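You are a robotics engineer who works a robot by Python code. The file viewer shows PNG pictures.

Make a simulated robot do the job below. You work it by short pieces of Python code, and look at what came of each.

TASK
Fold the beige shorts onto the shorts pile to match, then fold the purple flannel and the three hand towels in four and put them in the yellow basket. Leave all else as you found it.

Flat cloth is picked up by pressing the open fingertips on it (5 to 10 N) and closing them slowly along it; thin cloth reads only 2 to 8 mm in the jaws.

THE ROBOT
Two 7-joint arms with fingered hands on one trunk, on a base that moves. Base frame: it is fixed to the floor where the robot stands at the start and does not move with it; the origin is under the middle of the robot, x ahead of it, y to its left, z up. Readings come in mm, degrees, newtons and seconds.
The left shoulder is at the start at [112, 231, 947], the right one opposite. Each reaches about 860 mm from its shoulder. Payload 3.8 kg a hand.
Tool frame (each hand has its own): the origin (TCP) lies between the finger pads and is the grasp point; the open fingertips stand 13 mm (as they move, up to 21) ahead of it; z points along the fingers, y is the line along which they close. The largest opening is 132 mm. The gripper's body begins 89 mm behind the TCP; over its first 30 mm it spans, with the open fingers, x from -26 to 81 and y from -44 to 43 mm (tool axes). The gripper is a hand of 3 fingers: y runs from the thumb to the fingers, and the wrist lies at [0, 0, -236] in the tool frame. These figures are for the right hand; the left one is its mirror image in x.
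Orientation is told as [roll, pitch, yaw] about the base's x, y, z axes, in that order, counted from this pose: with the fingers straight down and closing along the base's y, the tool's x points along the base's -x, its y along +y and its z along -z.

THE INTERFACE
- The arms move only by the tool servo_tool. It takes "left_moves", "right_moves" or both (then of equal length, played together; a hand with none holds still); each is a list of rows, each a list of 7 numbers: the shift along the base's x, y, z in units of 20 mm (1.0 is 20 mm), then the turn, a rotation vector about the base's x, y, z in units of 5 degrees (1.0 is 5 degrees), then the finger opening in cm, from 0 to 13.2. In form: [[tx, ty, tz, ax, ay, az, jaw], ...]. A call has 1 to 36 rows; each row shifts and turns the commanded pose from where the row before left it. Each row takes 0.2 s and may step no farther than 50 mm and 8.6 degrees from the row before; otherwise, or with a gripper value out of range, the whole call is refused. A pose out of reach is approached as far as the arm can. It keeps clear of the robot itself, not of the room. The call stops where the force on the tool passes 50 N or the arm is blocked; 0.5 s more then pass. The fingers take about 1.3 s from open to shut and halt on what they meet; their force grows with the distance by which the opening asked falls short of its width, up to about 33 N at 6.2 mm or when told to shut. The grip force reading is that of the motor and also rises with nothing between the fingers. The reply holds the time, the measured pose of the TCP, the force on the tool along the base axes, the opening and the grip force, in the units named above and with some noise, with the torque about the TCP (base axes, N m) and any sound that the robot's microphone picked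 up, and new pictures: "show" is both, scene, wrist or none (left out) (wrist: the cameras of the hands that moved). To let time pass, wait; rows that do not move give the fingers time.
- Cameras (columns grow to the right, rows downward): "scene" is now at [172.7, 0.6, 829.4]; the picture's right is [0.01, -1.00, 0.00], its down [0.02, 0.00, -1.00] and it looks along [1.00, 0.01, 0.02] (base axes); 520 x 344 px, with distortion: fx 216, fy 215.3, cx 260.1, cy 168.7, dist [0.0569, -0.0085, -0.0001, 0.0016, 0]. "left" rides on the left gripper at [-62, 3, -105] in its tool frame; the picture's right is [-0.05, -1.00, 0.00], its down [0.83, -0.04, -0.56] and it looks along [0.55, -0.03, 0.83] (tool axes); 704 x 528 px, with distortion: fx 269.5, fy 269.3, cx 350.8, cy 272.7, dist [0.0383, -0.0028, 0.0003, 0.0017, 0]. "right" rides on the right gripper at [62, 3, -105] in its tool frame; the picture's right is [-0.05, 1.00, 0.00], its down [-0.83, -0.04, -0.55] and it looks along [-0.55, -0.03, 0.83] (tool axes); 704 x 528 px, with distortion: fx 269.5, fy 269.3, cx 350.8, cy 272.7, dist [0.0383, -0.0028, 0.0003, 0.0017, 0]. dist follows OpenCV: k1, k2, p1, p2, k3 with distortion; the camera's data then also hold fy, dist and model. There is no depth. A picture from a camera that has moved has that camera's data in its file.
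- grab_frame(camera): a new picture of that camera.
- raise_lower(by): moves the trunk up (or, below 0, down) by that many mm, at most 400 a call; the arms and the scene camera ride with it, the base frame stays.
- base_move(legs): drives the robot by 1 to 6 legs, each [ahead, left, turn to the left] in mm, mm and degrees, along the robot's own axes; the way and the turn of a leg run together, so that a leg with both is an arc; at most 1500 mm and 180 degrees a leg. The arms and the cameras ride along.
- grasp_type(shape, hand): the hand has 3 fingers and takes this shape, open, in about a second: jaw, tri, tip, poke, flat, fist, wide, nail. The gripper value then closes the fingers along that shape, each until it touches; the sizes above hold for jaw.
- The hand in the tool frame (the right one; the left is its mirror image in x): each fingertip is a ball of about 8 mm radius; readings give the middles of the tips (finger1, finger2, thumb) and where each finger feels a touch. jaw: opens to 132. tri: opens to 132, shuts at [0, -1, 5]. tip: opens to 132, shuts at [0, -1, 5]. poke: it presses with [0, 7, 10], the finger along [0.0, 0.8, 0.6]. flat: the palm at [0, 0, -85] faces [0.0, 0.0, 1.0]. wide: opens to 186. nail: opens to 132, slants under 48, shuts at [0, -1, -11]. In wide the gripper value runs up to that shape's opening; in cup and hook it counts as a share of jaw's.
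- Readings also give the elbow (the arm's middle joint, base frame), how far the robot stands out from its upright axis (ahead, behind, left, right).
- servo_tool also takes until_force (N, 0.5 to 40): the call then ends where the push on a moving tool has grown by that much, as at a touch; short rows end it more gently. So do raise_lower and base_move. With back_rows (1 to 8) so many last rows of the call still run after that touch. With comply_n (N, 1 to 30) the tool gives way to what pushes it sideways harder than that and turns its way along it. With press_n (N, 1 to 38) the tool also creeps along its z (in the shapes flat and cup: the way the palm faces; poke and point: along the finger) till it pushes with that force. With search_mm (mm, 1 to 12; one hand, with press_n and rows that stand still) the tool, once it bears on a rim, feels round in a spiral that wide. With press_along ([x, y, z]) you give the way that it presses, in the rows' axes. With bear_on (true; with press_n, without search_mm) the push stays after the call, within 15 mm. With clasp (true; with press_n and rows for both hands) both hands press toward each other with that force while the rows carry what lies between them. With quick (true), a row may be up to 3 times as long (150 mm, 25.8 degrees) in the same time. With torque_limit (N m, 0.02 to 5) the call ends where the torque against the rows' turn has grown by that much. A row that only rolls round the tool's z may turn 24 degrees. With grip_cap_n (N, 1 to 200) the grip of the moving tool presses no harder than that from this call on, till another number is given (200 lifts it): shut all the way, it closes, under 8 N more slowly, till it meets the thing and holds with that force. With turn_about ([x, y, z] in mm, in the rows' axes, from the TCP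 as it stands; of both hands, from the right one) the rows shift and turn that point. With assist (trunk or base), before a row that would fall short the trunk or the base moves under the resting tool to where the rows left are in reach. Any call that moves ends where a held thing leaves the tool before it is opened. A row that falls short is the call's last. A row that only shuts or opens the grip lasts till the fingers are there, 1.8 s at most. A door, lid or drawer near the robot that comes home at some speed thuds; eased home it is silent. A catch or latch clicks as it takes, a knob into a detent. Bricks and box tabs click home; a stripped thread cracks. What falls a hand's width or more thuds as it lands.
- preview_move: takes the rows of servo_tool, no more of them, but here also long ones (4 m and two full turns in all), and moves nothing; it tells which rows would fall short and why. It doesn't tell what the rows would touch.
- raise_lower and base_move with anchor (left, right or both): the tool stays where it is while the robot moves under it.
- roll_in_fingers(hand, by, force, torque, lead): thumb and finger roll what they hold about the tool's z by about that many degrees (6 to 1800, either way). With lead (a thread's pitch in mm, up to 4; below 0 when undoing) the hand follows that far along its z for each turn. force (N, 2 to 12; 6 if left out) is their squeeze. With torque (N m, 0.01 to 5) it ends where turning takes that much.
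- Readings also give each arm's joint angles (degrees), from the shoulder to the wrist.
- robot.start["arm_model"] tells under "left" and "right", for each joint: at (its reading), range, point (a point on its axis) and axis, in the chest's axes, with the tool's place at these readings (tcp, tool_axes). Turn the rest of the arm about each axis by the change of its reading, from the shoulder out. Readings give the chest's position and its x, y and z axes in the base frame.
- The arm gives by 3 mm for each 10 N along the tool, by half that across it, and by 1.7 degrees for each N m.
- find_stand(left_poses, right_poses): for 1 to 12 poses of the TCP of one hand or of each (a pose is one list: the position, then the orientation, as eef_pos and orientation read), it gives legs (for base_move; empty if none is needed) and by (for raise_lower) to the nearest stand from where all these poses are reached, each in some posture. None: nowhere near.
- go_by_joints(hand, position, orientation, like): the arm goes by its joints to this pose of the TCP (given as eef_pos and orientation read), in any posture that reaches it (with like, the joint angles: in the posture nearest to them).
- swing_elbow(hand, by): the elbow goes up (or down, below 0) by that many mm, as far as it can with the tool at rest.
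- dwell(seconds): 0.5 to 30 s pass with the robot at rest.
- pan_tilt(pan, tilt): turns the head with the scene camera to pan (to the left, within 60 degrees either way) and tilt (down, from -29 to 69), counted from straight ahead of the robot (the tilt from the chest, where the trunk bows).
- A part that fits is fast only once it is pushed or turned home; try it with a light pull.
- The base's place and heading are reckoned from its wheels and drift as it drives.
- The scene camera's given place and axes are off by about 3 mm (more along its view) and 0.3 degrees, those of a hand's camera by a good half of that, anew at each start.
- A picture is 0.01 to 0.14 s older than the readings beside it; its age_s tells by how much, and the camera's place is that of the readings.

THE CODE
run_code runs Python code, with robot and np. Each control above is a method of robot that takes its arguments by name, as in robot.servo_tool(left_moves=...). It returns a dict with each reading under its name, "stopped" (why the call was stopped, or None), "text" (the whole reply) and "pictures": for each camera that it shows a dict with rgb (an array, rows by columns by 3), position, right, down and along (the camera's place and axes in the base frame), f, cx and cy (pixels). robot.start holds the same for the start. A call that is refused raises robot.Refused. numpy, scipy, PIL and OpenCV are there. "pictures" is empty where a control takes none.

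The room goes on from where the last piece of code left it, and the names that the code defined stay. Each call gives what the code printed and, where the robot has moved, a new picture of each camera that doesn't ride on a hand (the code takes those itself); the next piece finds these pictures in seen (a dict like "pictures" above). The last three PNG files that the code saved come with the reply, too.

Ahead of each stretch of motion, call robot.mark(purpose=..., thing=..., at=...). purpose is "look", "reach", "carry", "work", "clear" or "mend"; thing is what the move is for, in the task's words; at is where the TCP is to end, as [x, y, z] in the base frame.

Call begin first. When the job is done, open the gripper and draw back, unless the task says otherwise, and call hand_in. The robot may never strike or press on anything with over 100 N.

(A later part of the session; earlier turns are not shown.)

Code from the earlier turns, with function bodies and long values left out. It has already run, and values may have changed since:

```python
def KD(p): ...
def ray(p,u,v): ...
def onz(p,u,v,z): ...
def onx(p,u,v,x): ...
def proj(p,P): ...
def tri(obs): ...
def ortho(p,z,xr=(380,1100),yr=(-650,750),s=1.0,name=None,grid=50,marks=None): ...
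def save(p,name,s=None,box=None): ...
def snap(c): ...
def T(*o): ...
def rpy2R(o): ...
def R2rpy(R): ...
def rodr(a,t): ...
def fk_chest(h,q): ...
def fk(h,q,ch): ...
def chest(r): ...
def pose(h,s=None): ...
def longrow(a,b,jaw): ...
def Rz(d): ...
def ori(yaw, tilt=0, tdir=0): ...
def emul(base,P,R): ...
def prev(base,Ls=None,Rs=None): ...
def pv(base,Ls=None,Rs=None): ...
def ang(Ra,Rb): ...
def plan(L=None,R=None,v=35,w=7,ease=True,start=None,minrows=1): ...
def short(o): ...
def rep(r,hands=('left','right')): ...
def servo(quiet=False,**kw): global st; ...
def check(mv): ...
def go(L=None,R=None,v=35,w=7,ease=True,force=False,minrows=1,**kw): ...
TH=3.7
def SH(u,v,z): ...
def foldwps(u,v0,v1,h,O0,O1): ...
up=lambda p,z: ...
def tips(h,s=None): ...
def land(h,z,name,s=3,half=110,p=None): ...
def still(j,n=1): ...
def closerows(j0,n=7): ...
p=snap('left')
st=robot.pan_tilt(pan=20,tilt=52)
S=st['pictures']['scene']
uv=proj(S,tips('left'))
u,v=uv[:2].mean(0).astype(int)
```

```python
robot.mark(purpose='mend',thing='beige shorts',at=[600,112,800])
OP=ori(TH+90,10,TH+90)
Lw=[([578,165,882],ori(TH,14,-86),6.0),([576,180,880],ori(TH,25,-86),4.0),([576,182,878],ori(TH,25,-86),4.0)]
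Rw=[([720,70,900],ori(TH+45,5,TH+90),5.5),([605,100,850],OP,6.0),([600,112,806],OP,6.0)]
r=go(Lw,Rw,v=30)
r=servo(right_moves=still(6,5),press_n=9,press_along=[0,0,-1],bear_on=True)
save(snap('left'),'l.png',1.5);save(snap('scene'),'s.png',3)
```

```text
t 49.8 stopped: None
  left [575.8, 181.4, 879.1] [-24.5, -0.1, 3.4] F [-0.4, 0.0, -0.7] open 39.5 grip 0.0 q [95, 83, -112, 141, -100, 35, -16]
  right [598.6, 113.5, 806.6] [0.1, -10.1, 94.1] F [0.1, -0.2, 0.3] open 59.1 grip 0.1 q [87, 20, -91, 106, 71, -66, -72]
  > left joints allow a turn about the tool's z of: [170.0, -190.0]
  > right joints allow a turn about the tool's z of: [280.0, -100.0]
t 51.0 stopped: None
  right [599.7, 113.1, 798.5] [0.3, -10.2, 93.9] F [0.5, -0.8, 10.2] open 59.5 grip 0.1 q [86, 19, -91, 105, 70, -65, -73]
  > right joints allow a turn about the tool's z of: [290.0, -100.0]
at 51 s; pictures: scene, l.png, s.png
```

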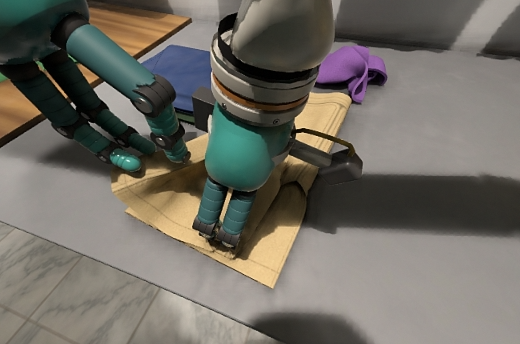

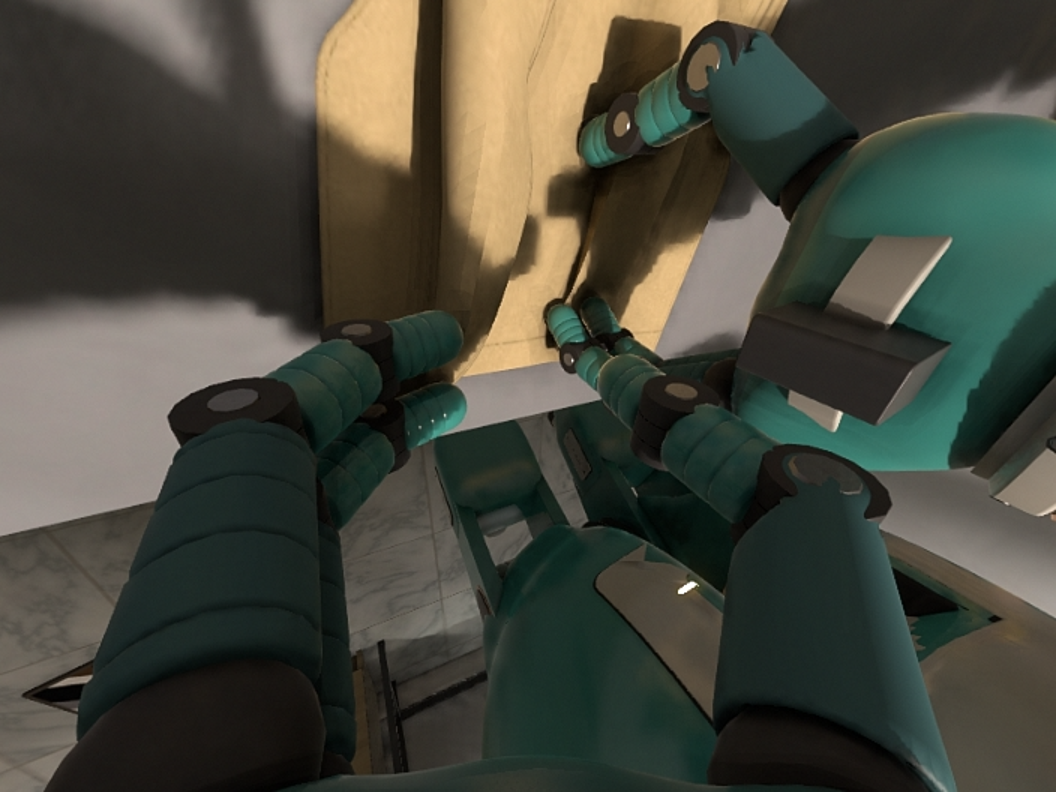

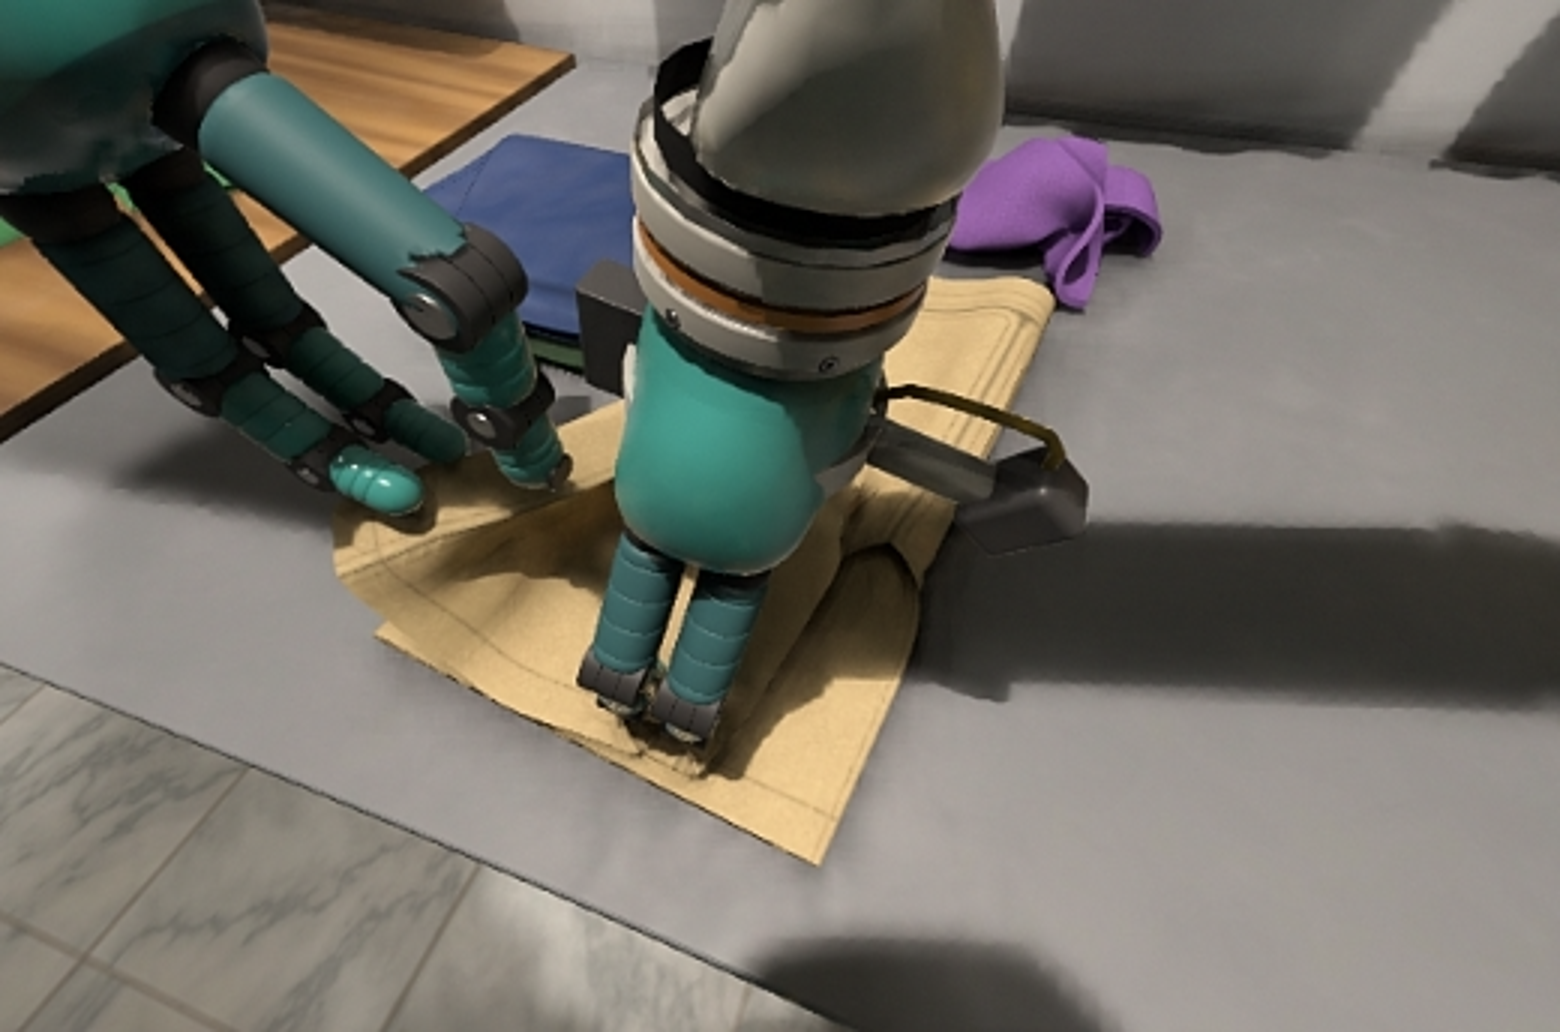

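```python
r=go([([576,205,920],ori(TH,15,-86),4.0)],v=8,until_force=7)
print(st['left_fingertips'],st['right_wrist_force'],st['right_eef_pos'])
save(snap('left'),'l.png',1.5);save(snap('scene'),'s.png',3)
```

```text
t 53.8 stopped: stopped in row 8 (left hand): the force on the tool changed by as much as was asked; the commanded pose now lies on the row's line, as far along as the tool got
  left [575.3, 202.0, 916.4] [-16.1, 0.0, 4.1] F [-0.4, -3.3, -4.2] open 39.5 grip 0.1 q [110, 84, -117, 144, -93, 44, -14]
  > left joints allow a turn about the tool's z of: [150.0, -180.0]
  > stopped in row 8 (left hand): the force on the tool changed by as much as was asked; the commanded pose now lies on the row's line, as far along as the tool got
[[-11.6, 27.9, 4.7], [12.1, 27.2, 4.6], [0.1, -29.2, 4.5]] [-0.2, 3.8, 8.8] [598.2, 115.8, 799.9]
at 54 s; pictures: scene, l.png, s.png
```

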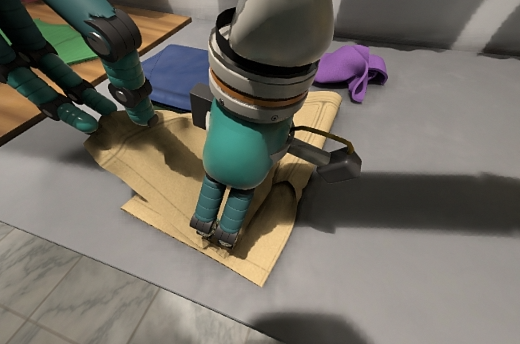

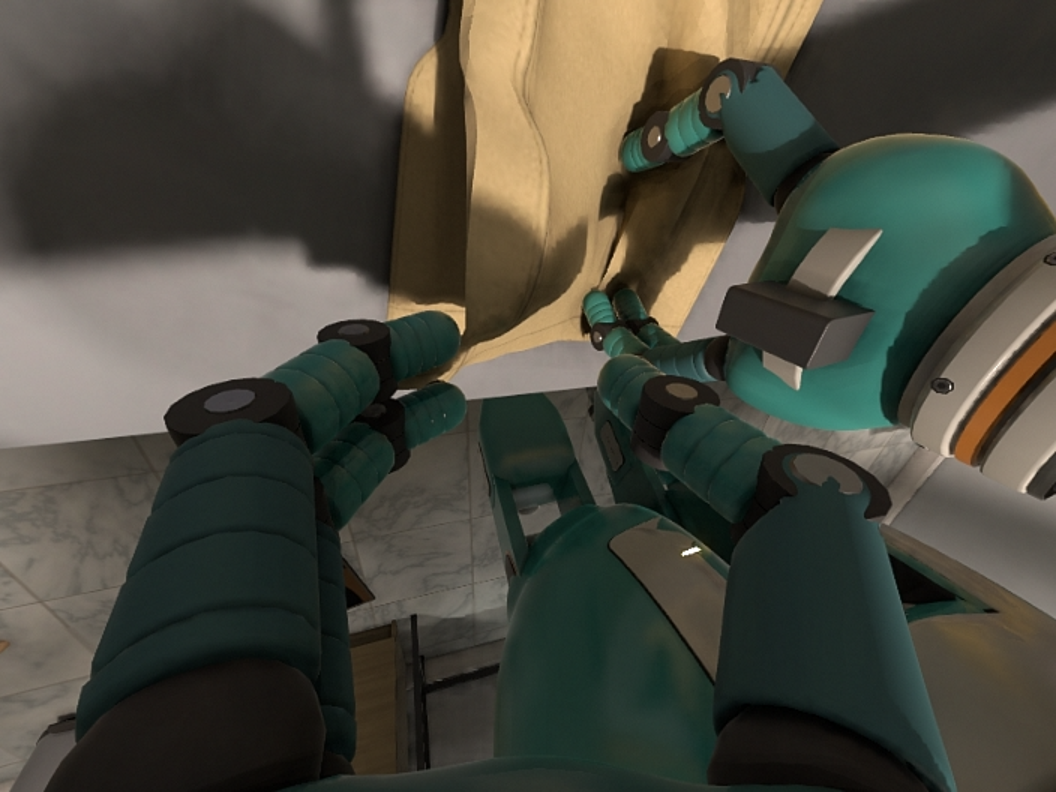

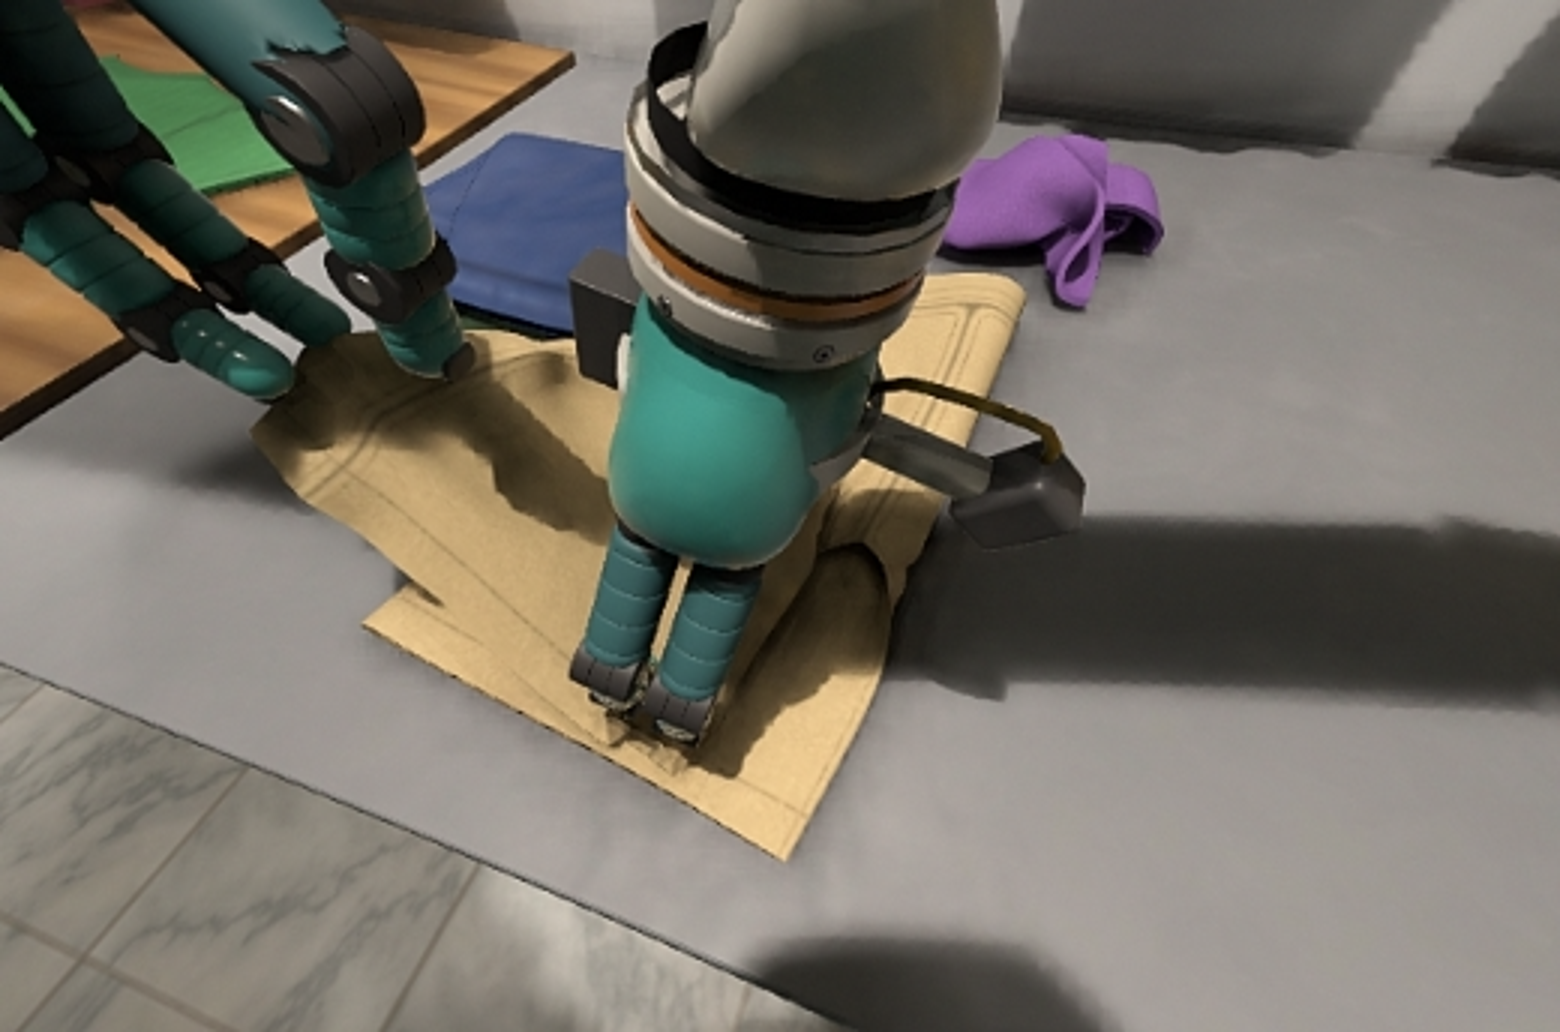

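```python
ims=[snap('scene') for _ in range(6)]
S=dict(ims[0]);S['rgb']=np.mean([i['rgb'] for i in ims],0).astype(np.uint8)
S['rgb']=(255*(S['rgb']/255.)**0.7).astype(np.uint8)
save(S,'z.png',box=(55,95,135,160))
p=snap('right');save(p,'r.png',2)
print(proj(p,tips('left')))
```

```text
[[384.3 602.1]
 [438.9 603. ]
 [442.9 727.7]]
at 54 s; pictures: z.png, r.png
```

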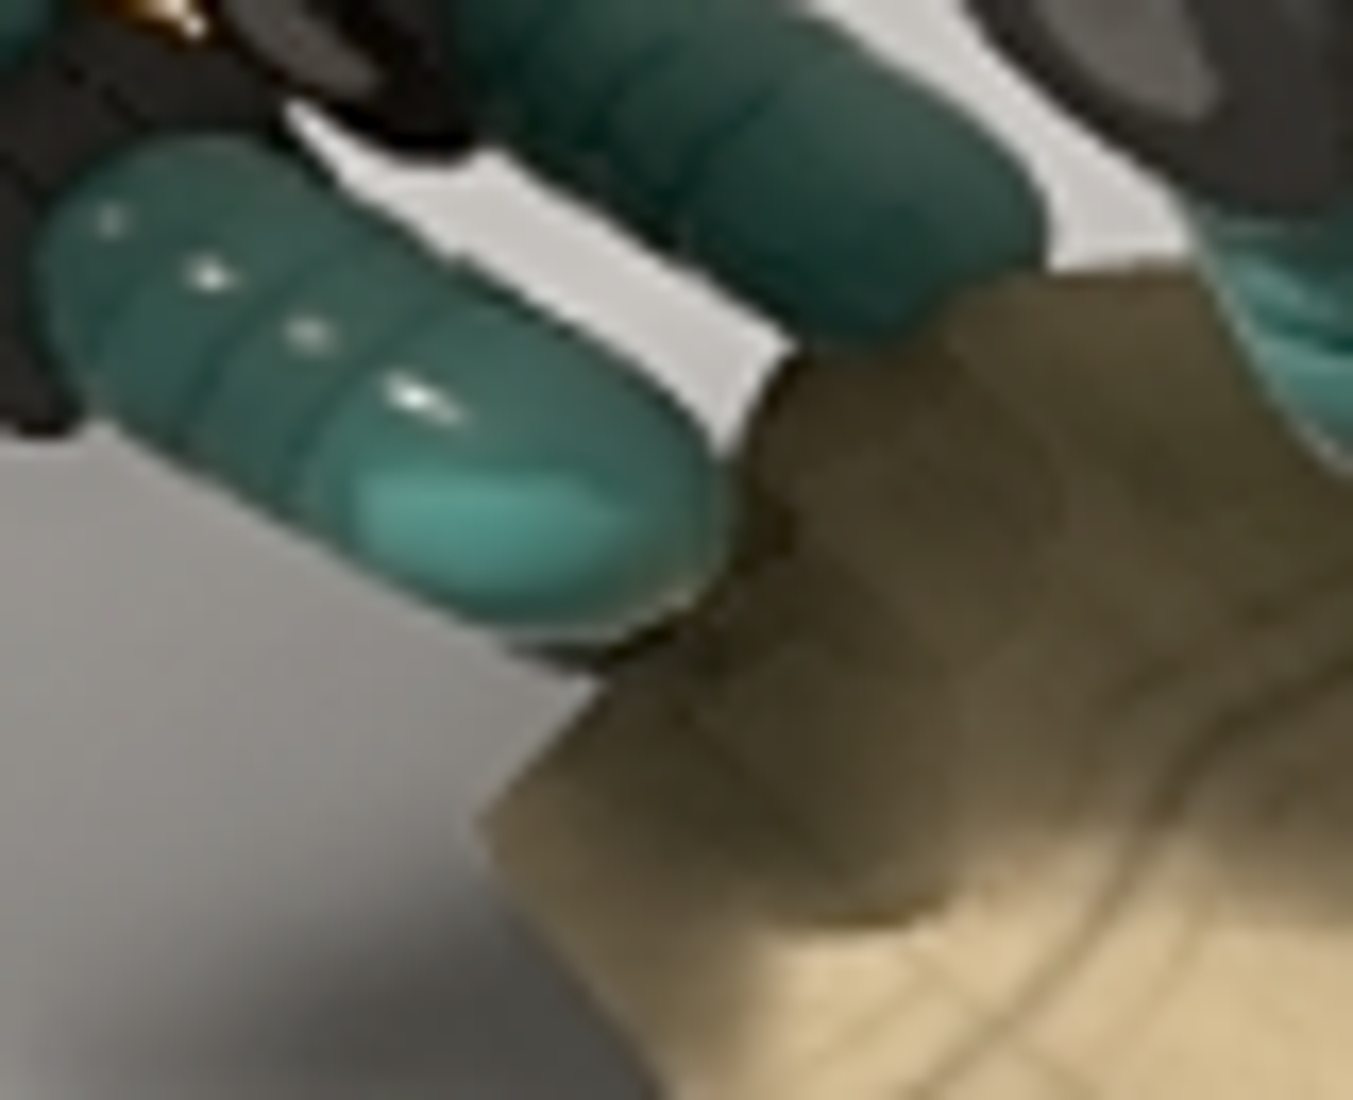

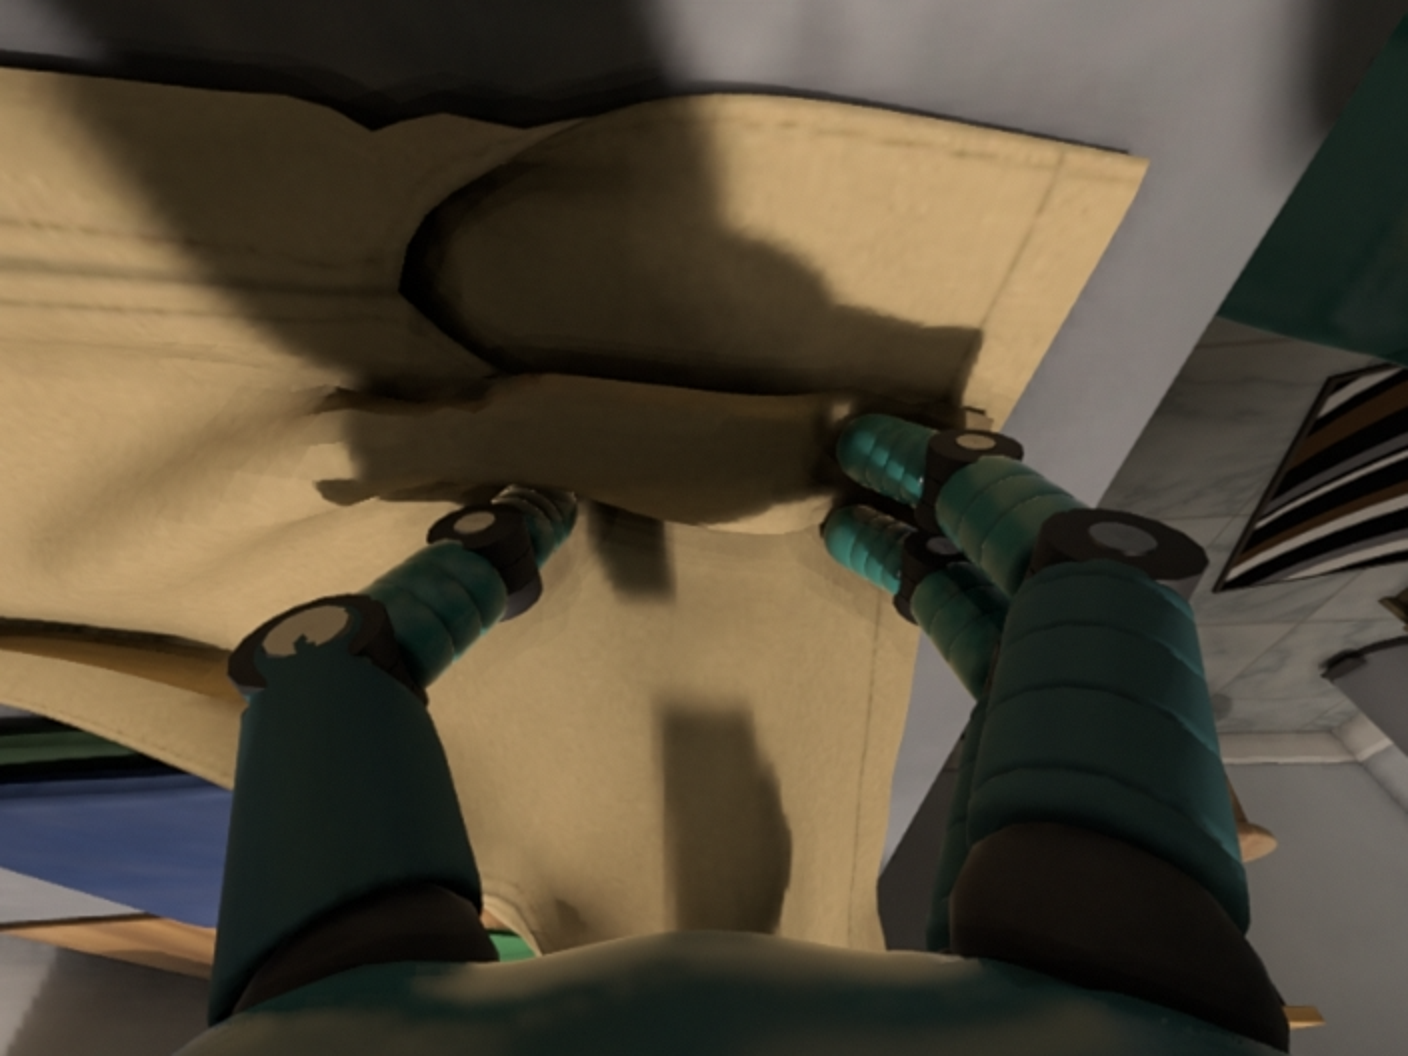

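```python
r=servo(right_moves=still(6,4),press_n=20,press_along=[0,0,-1],bear_on=True)
p,Rm=pose('left')
r=go([(p+[0,24,18],Rm,4.0)],v=5,until_force=10)
print(st['left_fingertips'],st['right_wrist_force'],st['right_eef_pos'])
save(snap('left'),'l.png',1.5);save(snap('scene'),'s.png',3)
```

```text
t 55.5 stopped: None
  right [599.4, 115.8, 797.8] [0.9, -10.6, 93.7] F [0.0, 2.7, 20.4] open 59.7 grip 0.1 q [86, 20, -91, 105, 71, -65, -73]
  > right joints allow a turn about the tool's z of: [290.0, -100.0]
t 57.2 stopped: stopped in row 6 (left hand): the force on the tool changed by as much as was asked; the commanded pose now lies on the row's line, as far along as the tool got
  left [575.2, 210.5, 921.3] [-16.5, 0.1, 4.0] F [0.0, -3.4, -3.7] open 41.1 grip 0.1 q [115, 86, -122, 144, -90, 43, -17]
  > left joints allow a turn about the tool's z of: [150.0, -190.0]
  > stopped in row 6 (left hand): the force on the tool changed by as much as was asked; the commanded pose now lies on the row's line, as far along as the tool got
[[-12.4, 31.3, 4.9], [12.1, 27.2, 4.6], [0.1, -29.2, 4.5]] [-0.4, 6.1, 17.5] [599.1, 116.8, 798.6]
at 58 s; pictures: scene, l.png, s.png
```

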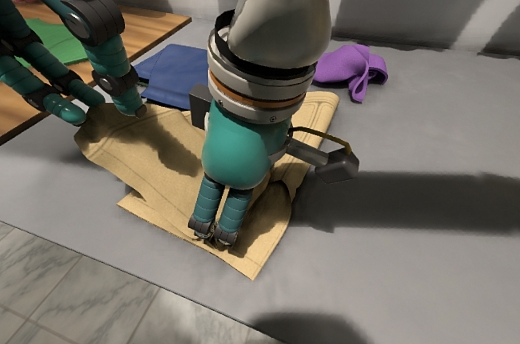

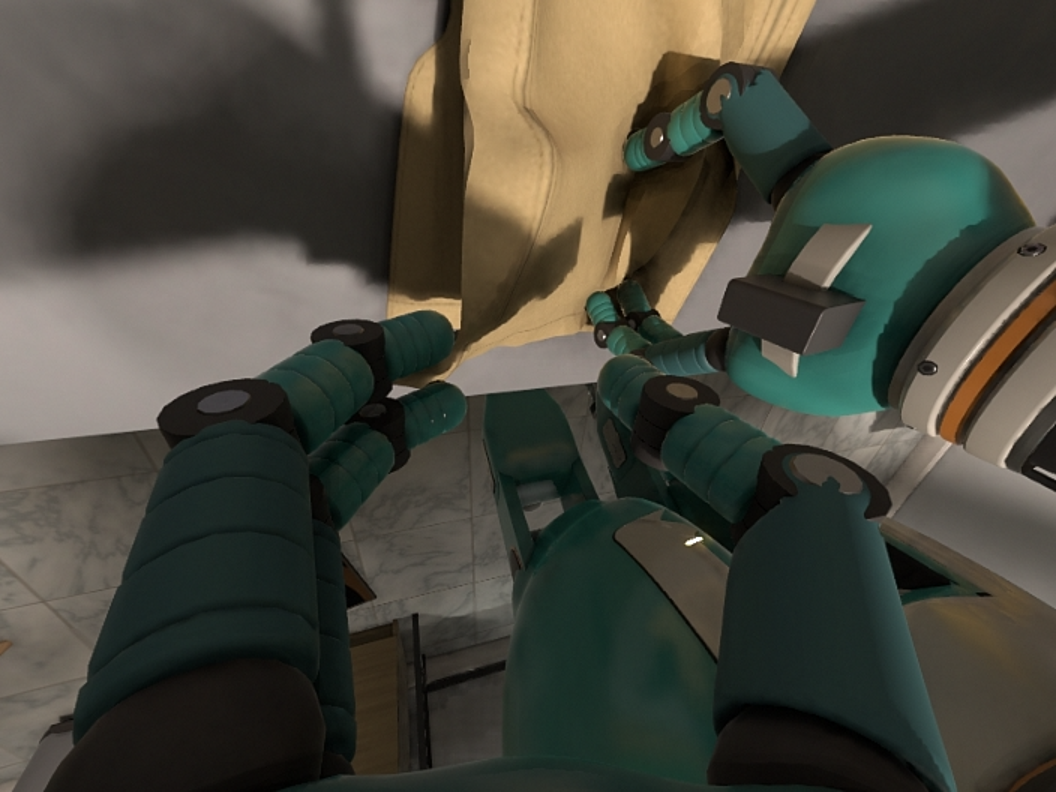

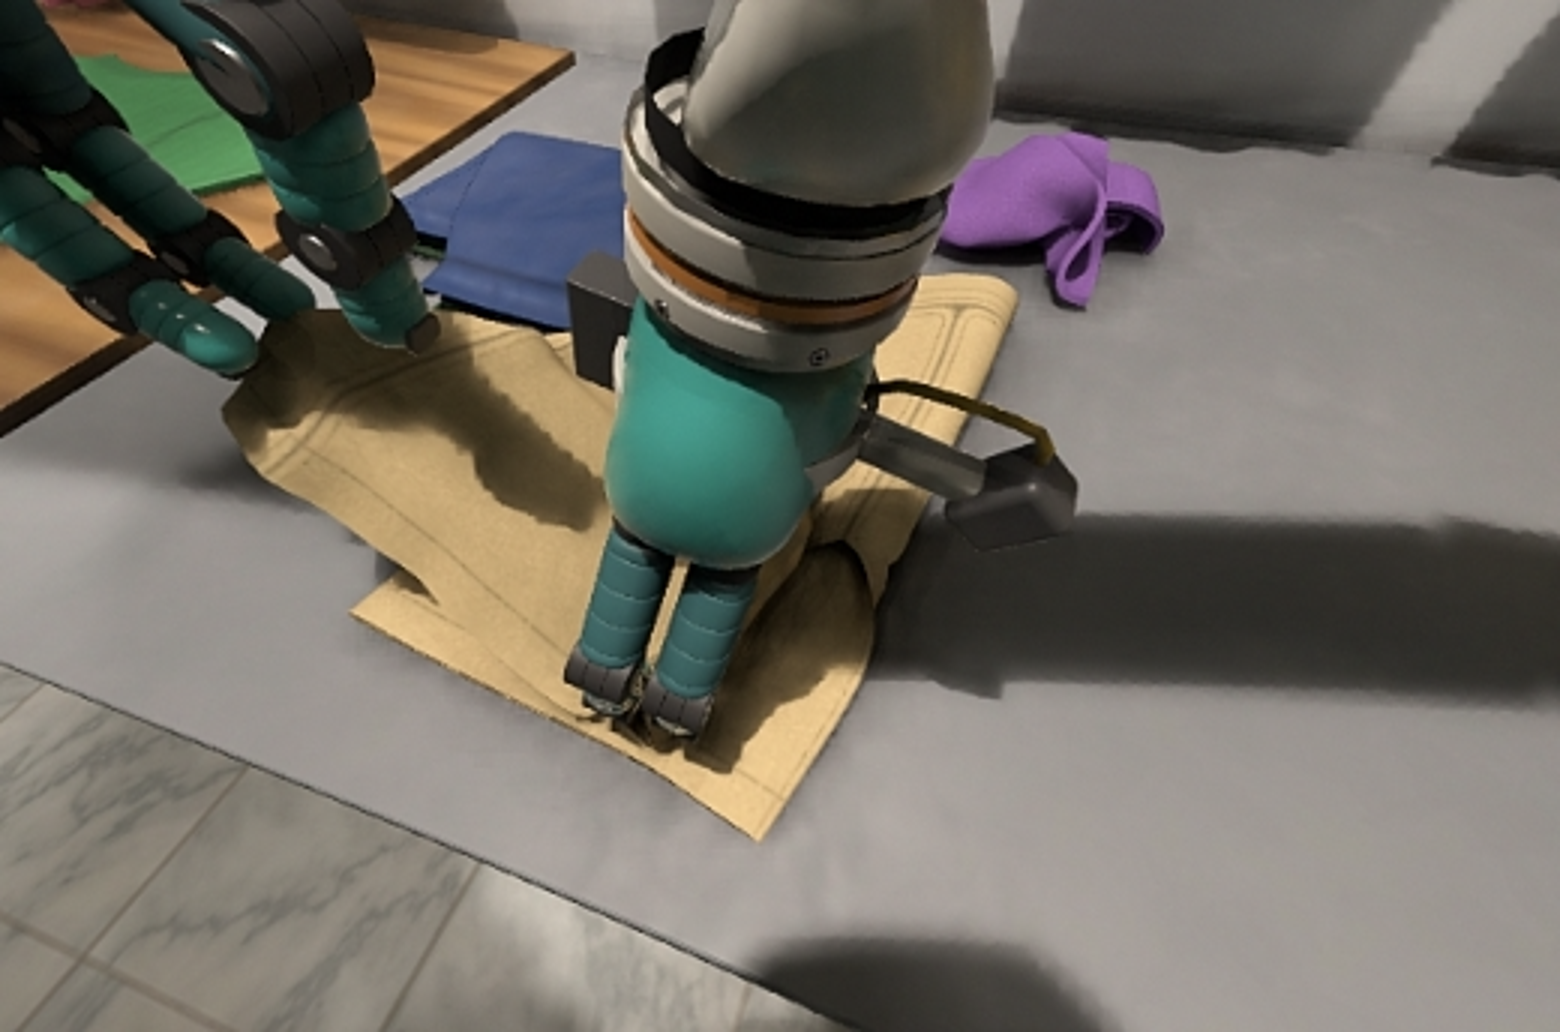

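```python
Lw=[([575,195,890],ori(TH,16,-86),4.0),([568,190,850],ori(TH,16,-86),4.0),([565,195,835],ori(TH,16,-86),4.0)]
Rw=[([602,112,830],OP,6.0),([670,115,865],OP,5.0),([730,135,855],OP,4.5)]
r=go(Lw,Rw,v=25)
S=snap('scene');save(S,'s.png',3)
ortho(S,790,xr=(480,950),yr=(-50,400),s=2.3,name='o1.png')
land('right',792,'r.png',s=3,half=130)
```

```text
t 60.0 stopped: None
  left [565.5, 195.0, 836.4] [-15.1, 0.0, 3.4] F [-0.7, 0.5, 0.2] open 40.0 grip 0.0 q [101, 73, -124, 141, -117, 37, 3]
  right [731.4, 131.7, 846.4] [-0.4, -9.3, 93.9] F [0.4, 0.1, 0.6] open 45.3 grip 0.0 q [92, 19, -84, 82, 86, -68, -98]
  > left joints allow a turn about the tool's z of: [200.0, -180.0]
  > right joints allow a turn about the tool's z of: [270.0, -70.0]
at 60 s; pictures: scene, s.png, o1.png, r.png
```

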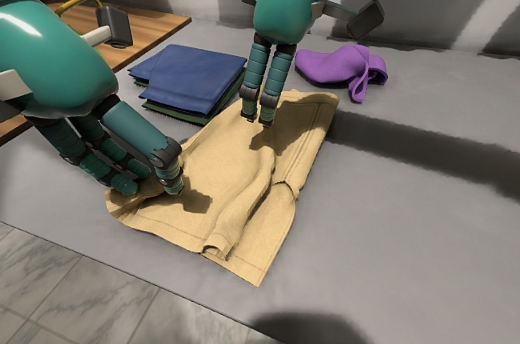

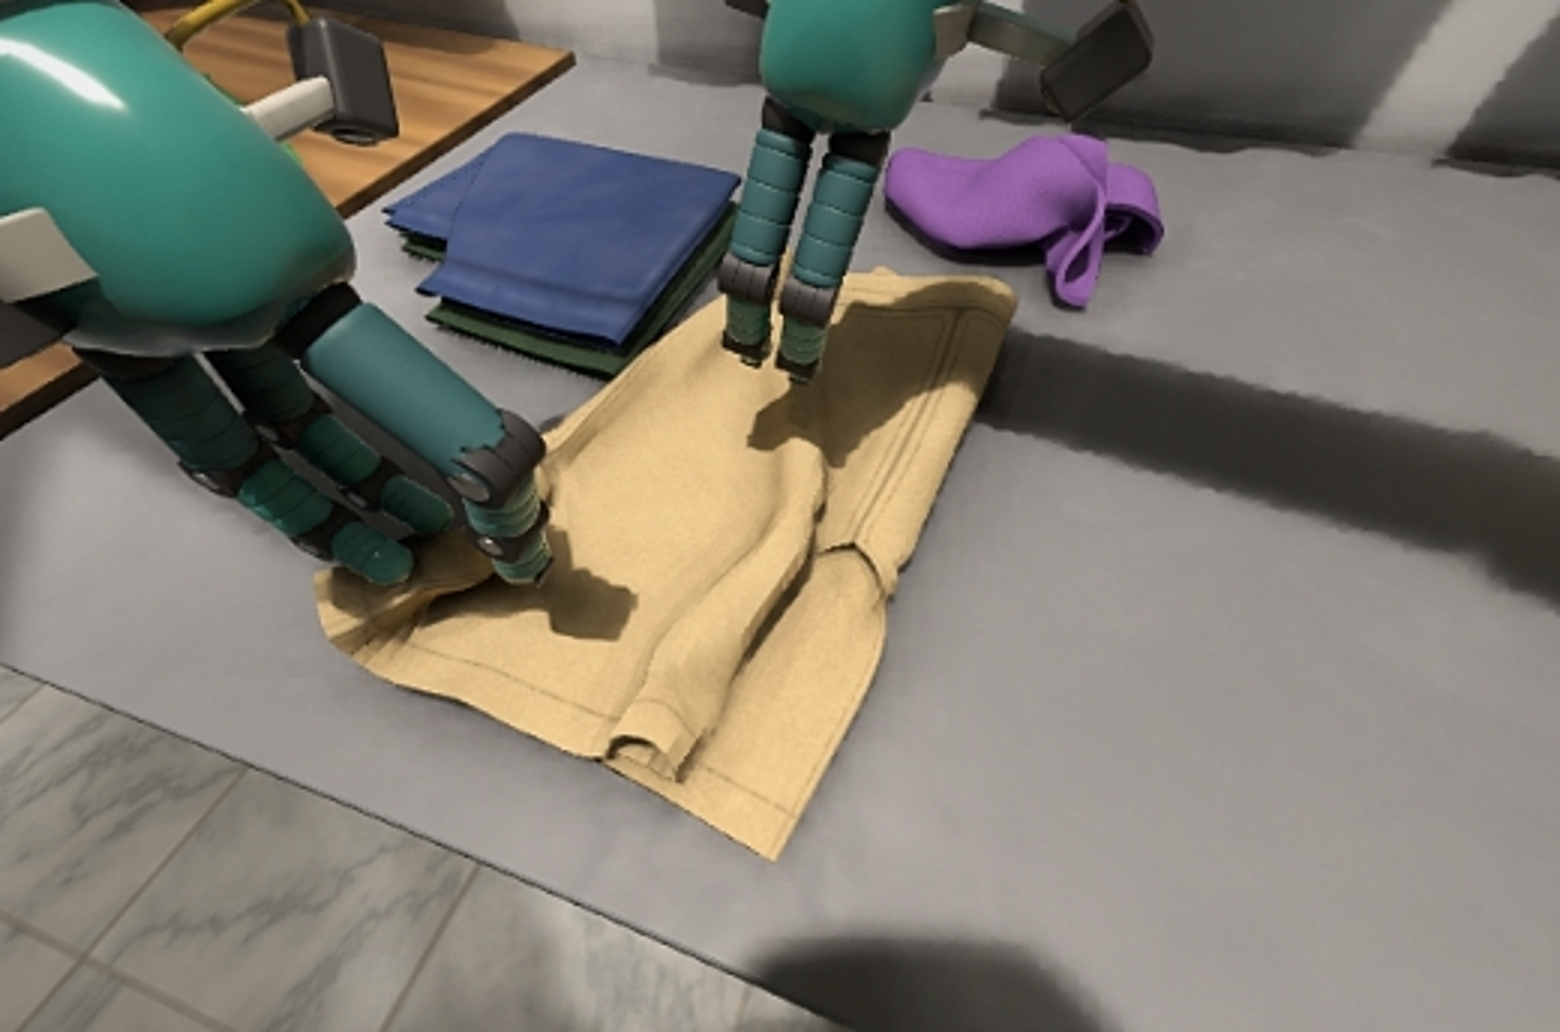

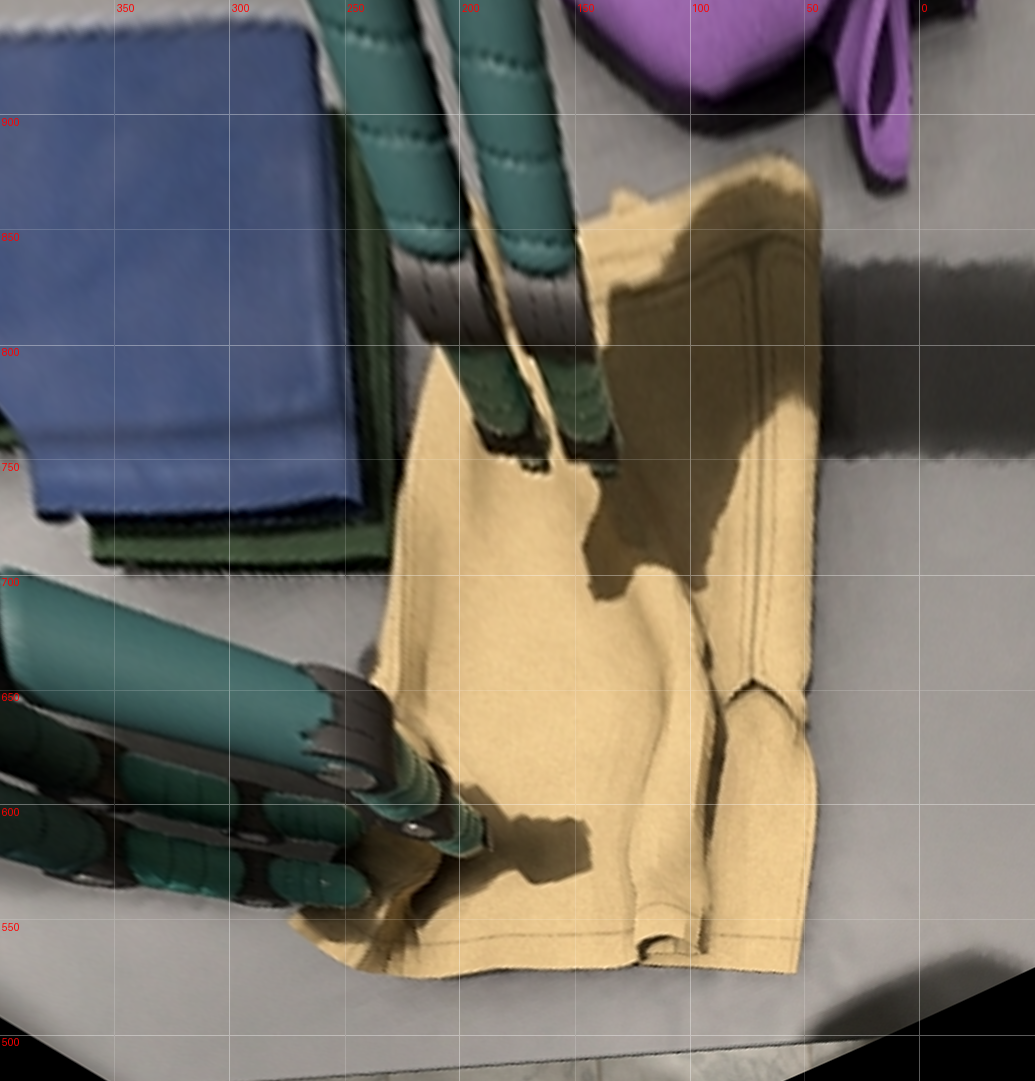

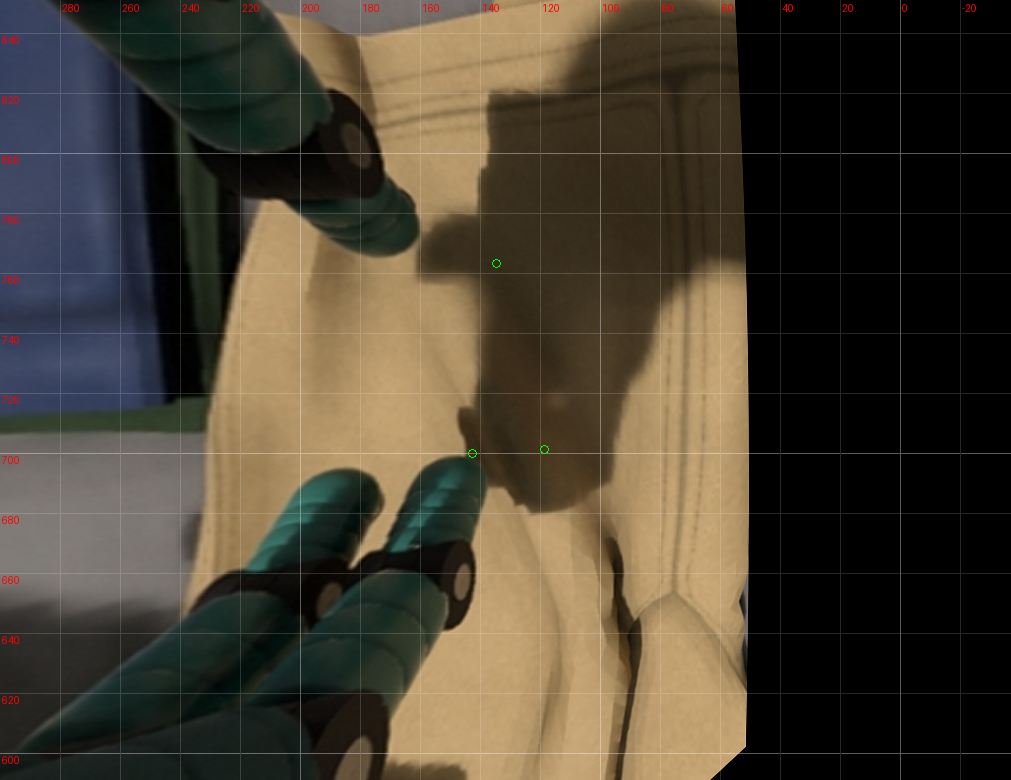

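```python
OP=ori(TH+90,0,0)
r=go(R=[([735,170,825],OP,7),([735,178,803],OP,7)],v=18)
r=servo(right_moves=still(7,5),press_n=22,press_along=[0,0,-1],bear_on=True)
Lw=[([505,190,840],ori(TH,25,-110),4.0)]
r=go(Lw,v=8,until_force=18)
print(st['left_fingertips'],st['right_wrist_force'],st['right_eef_pos'])
save(snap('left'),'l.png',1.5);save(snap('scene'),'s.png',3)
```

```text
t 61.5 stopped: None
  right [734.1, 177.7, 802.7] [-0.1, 0.0, 93.4] F [0.4, 0.6, -0.6] open 69.3 grip 0.1 q [92, 0, -87, 56, 86, -74, -105]
  > right joints allow a turn about the tool's z of: [280.0, -60.0]
t 62.7 stopped: None
  right [734.4, 177.6, 795.2] [0.8, -0.5, 93.4] F [0.0, -2.1, 23.0] open 69.3 grip 0.0 q [91, 0, -87, 53, 87, -74, -107]
  > right joints allow a turn about the tool's z of: [280.0, -60.0]
t 65.8 stopped: None
  left [510.7, 189.0, 841.3] [-23.2, 8.4, 1.9] F [8.4, -1.3, -0.9] open 39.4 grip 0.0 q [98, 79, -126, 143, -104, 30, -14]
  > left joints allow a turn about the tool's z of: [170.0, -190.0]
[[-12.1, 26.7, 3.9], [12.1, 27.2, 4.6], [0.1, -29.2, 4.5]] [-3.9, -0.3, 22.9] [731.3, 178.0, 796.4]
at 66 s; pictures: scene, l.png, s.png
```

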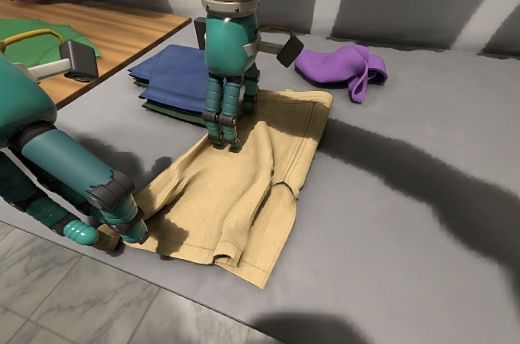

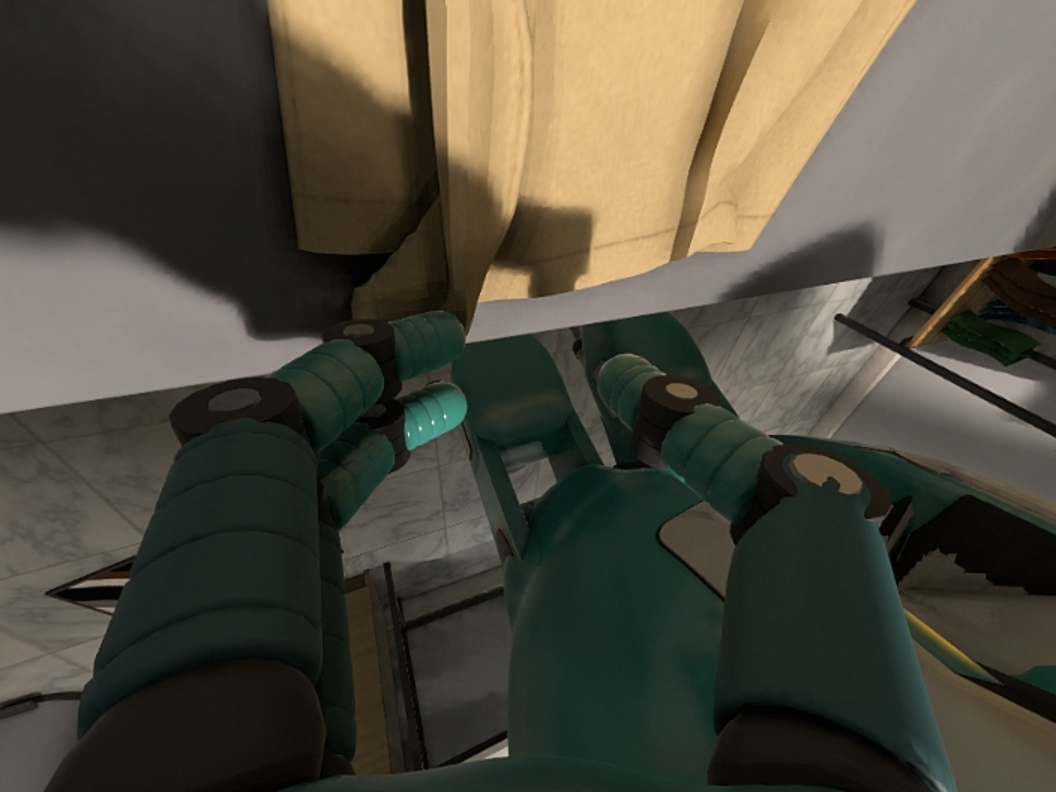

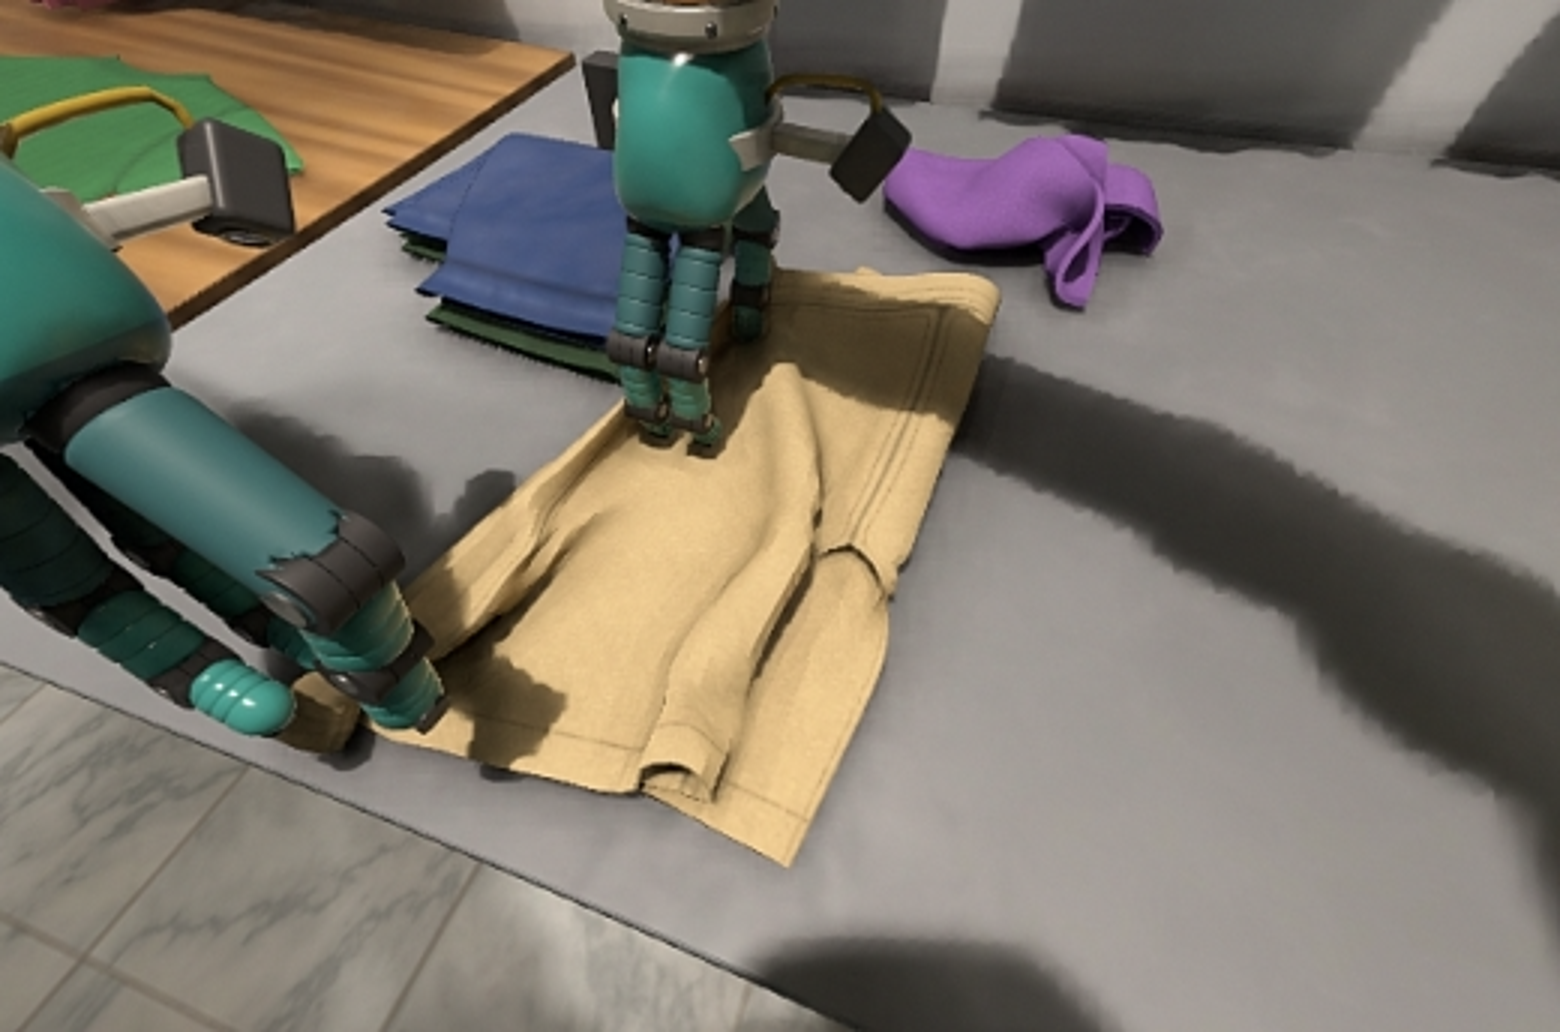

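```python
Lw=[([478,195,850],ori(TH,36,-120),4.0)]
r=go(Lw,v=10,until_force=18)
print(st['left_fingertips'],st['right_wrist_force'],st['right_eef_pos'])
save(snap('left'),'l.png',1.5);save(snap('scene'),'s.png',3)
```

```text
t 67.8 stopped: None
  left [483.2, 193.9, 851.6] [-31.8, 18.2, -2.3] F [17.8, -1.6, -3.7] open 39.9 grip 0.0 q [91, 84, -122, 138, -71, 33, -49]
  > left joints allow a turn about the tool's z of: [130.0, -230.0]
[[-12.1, 26.7, 3.9], [12.1, 27.2, 4.6], [0.1, -29.2, 4.5]] [-14.8, 0.3, 20.1] [725.8, 181.9, 793.2]
at 68 s; pictures: scene, l.png, s.png
```

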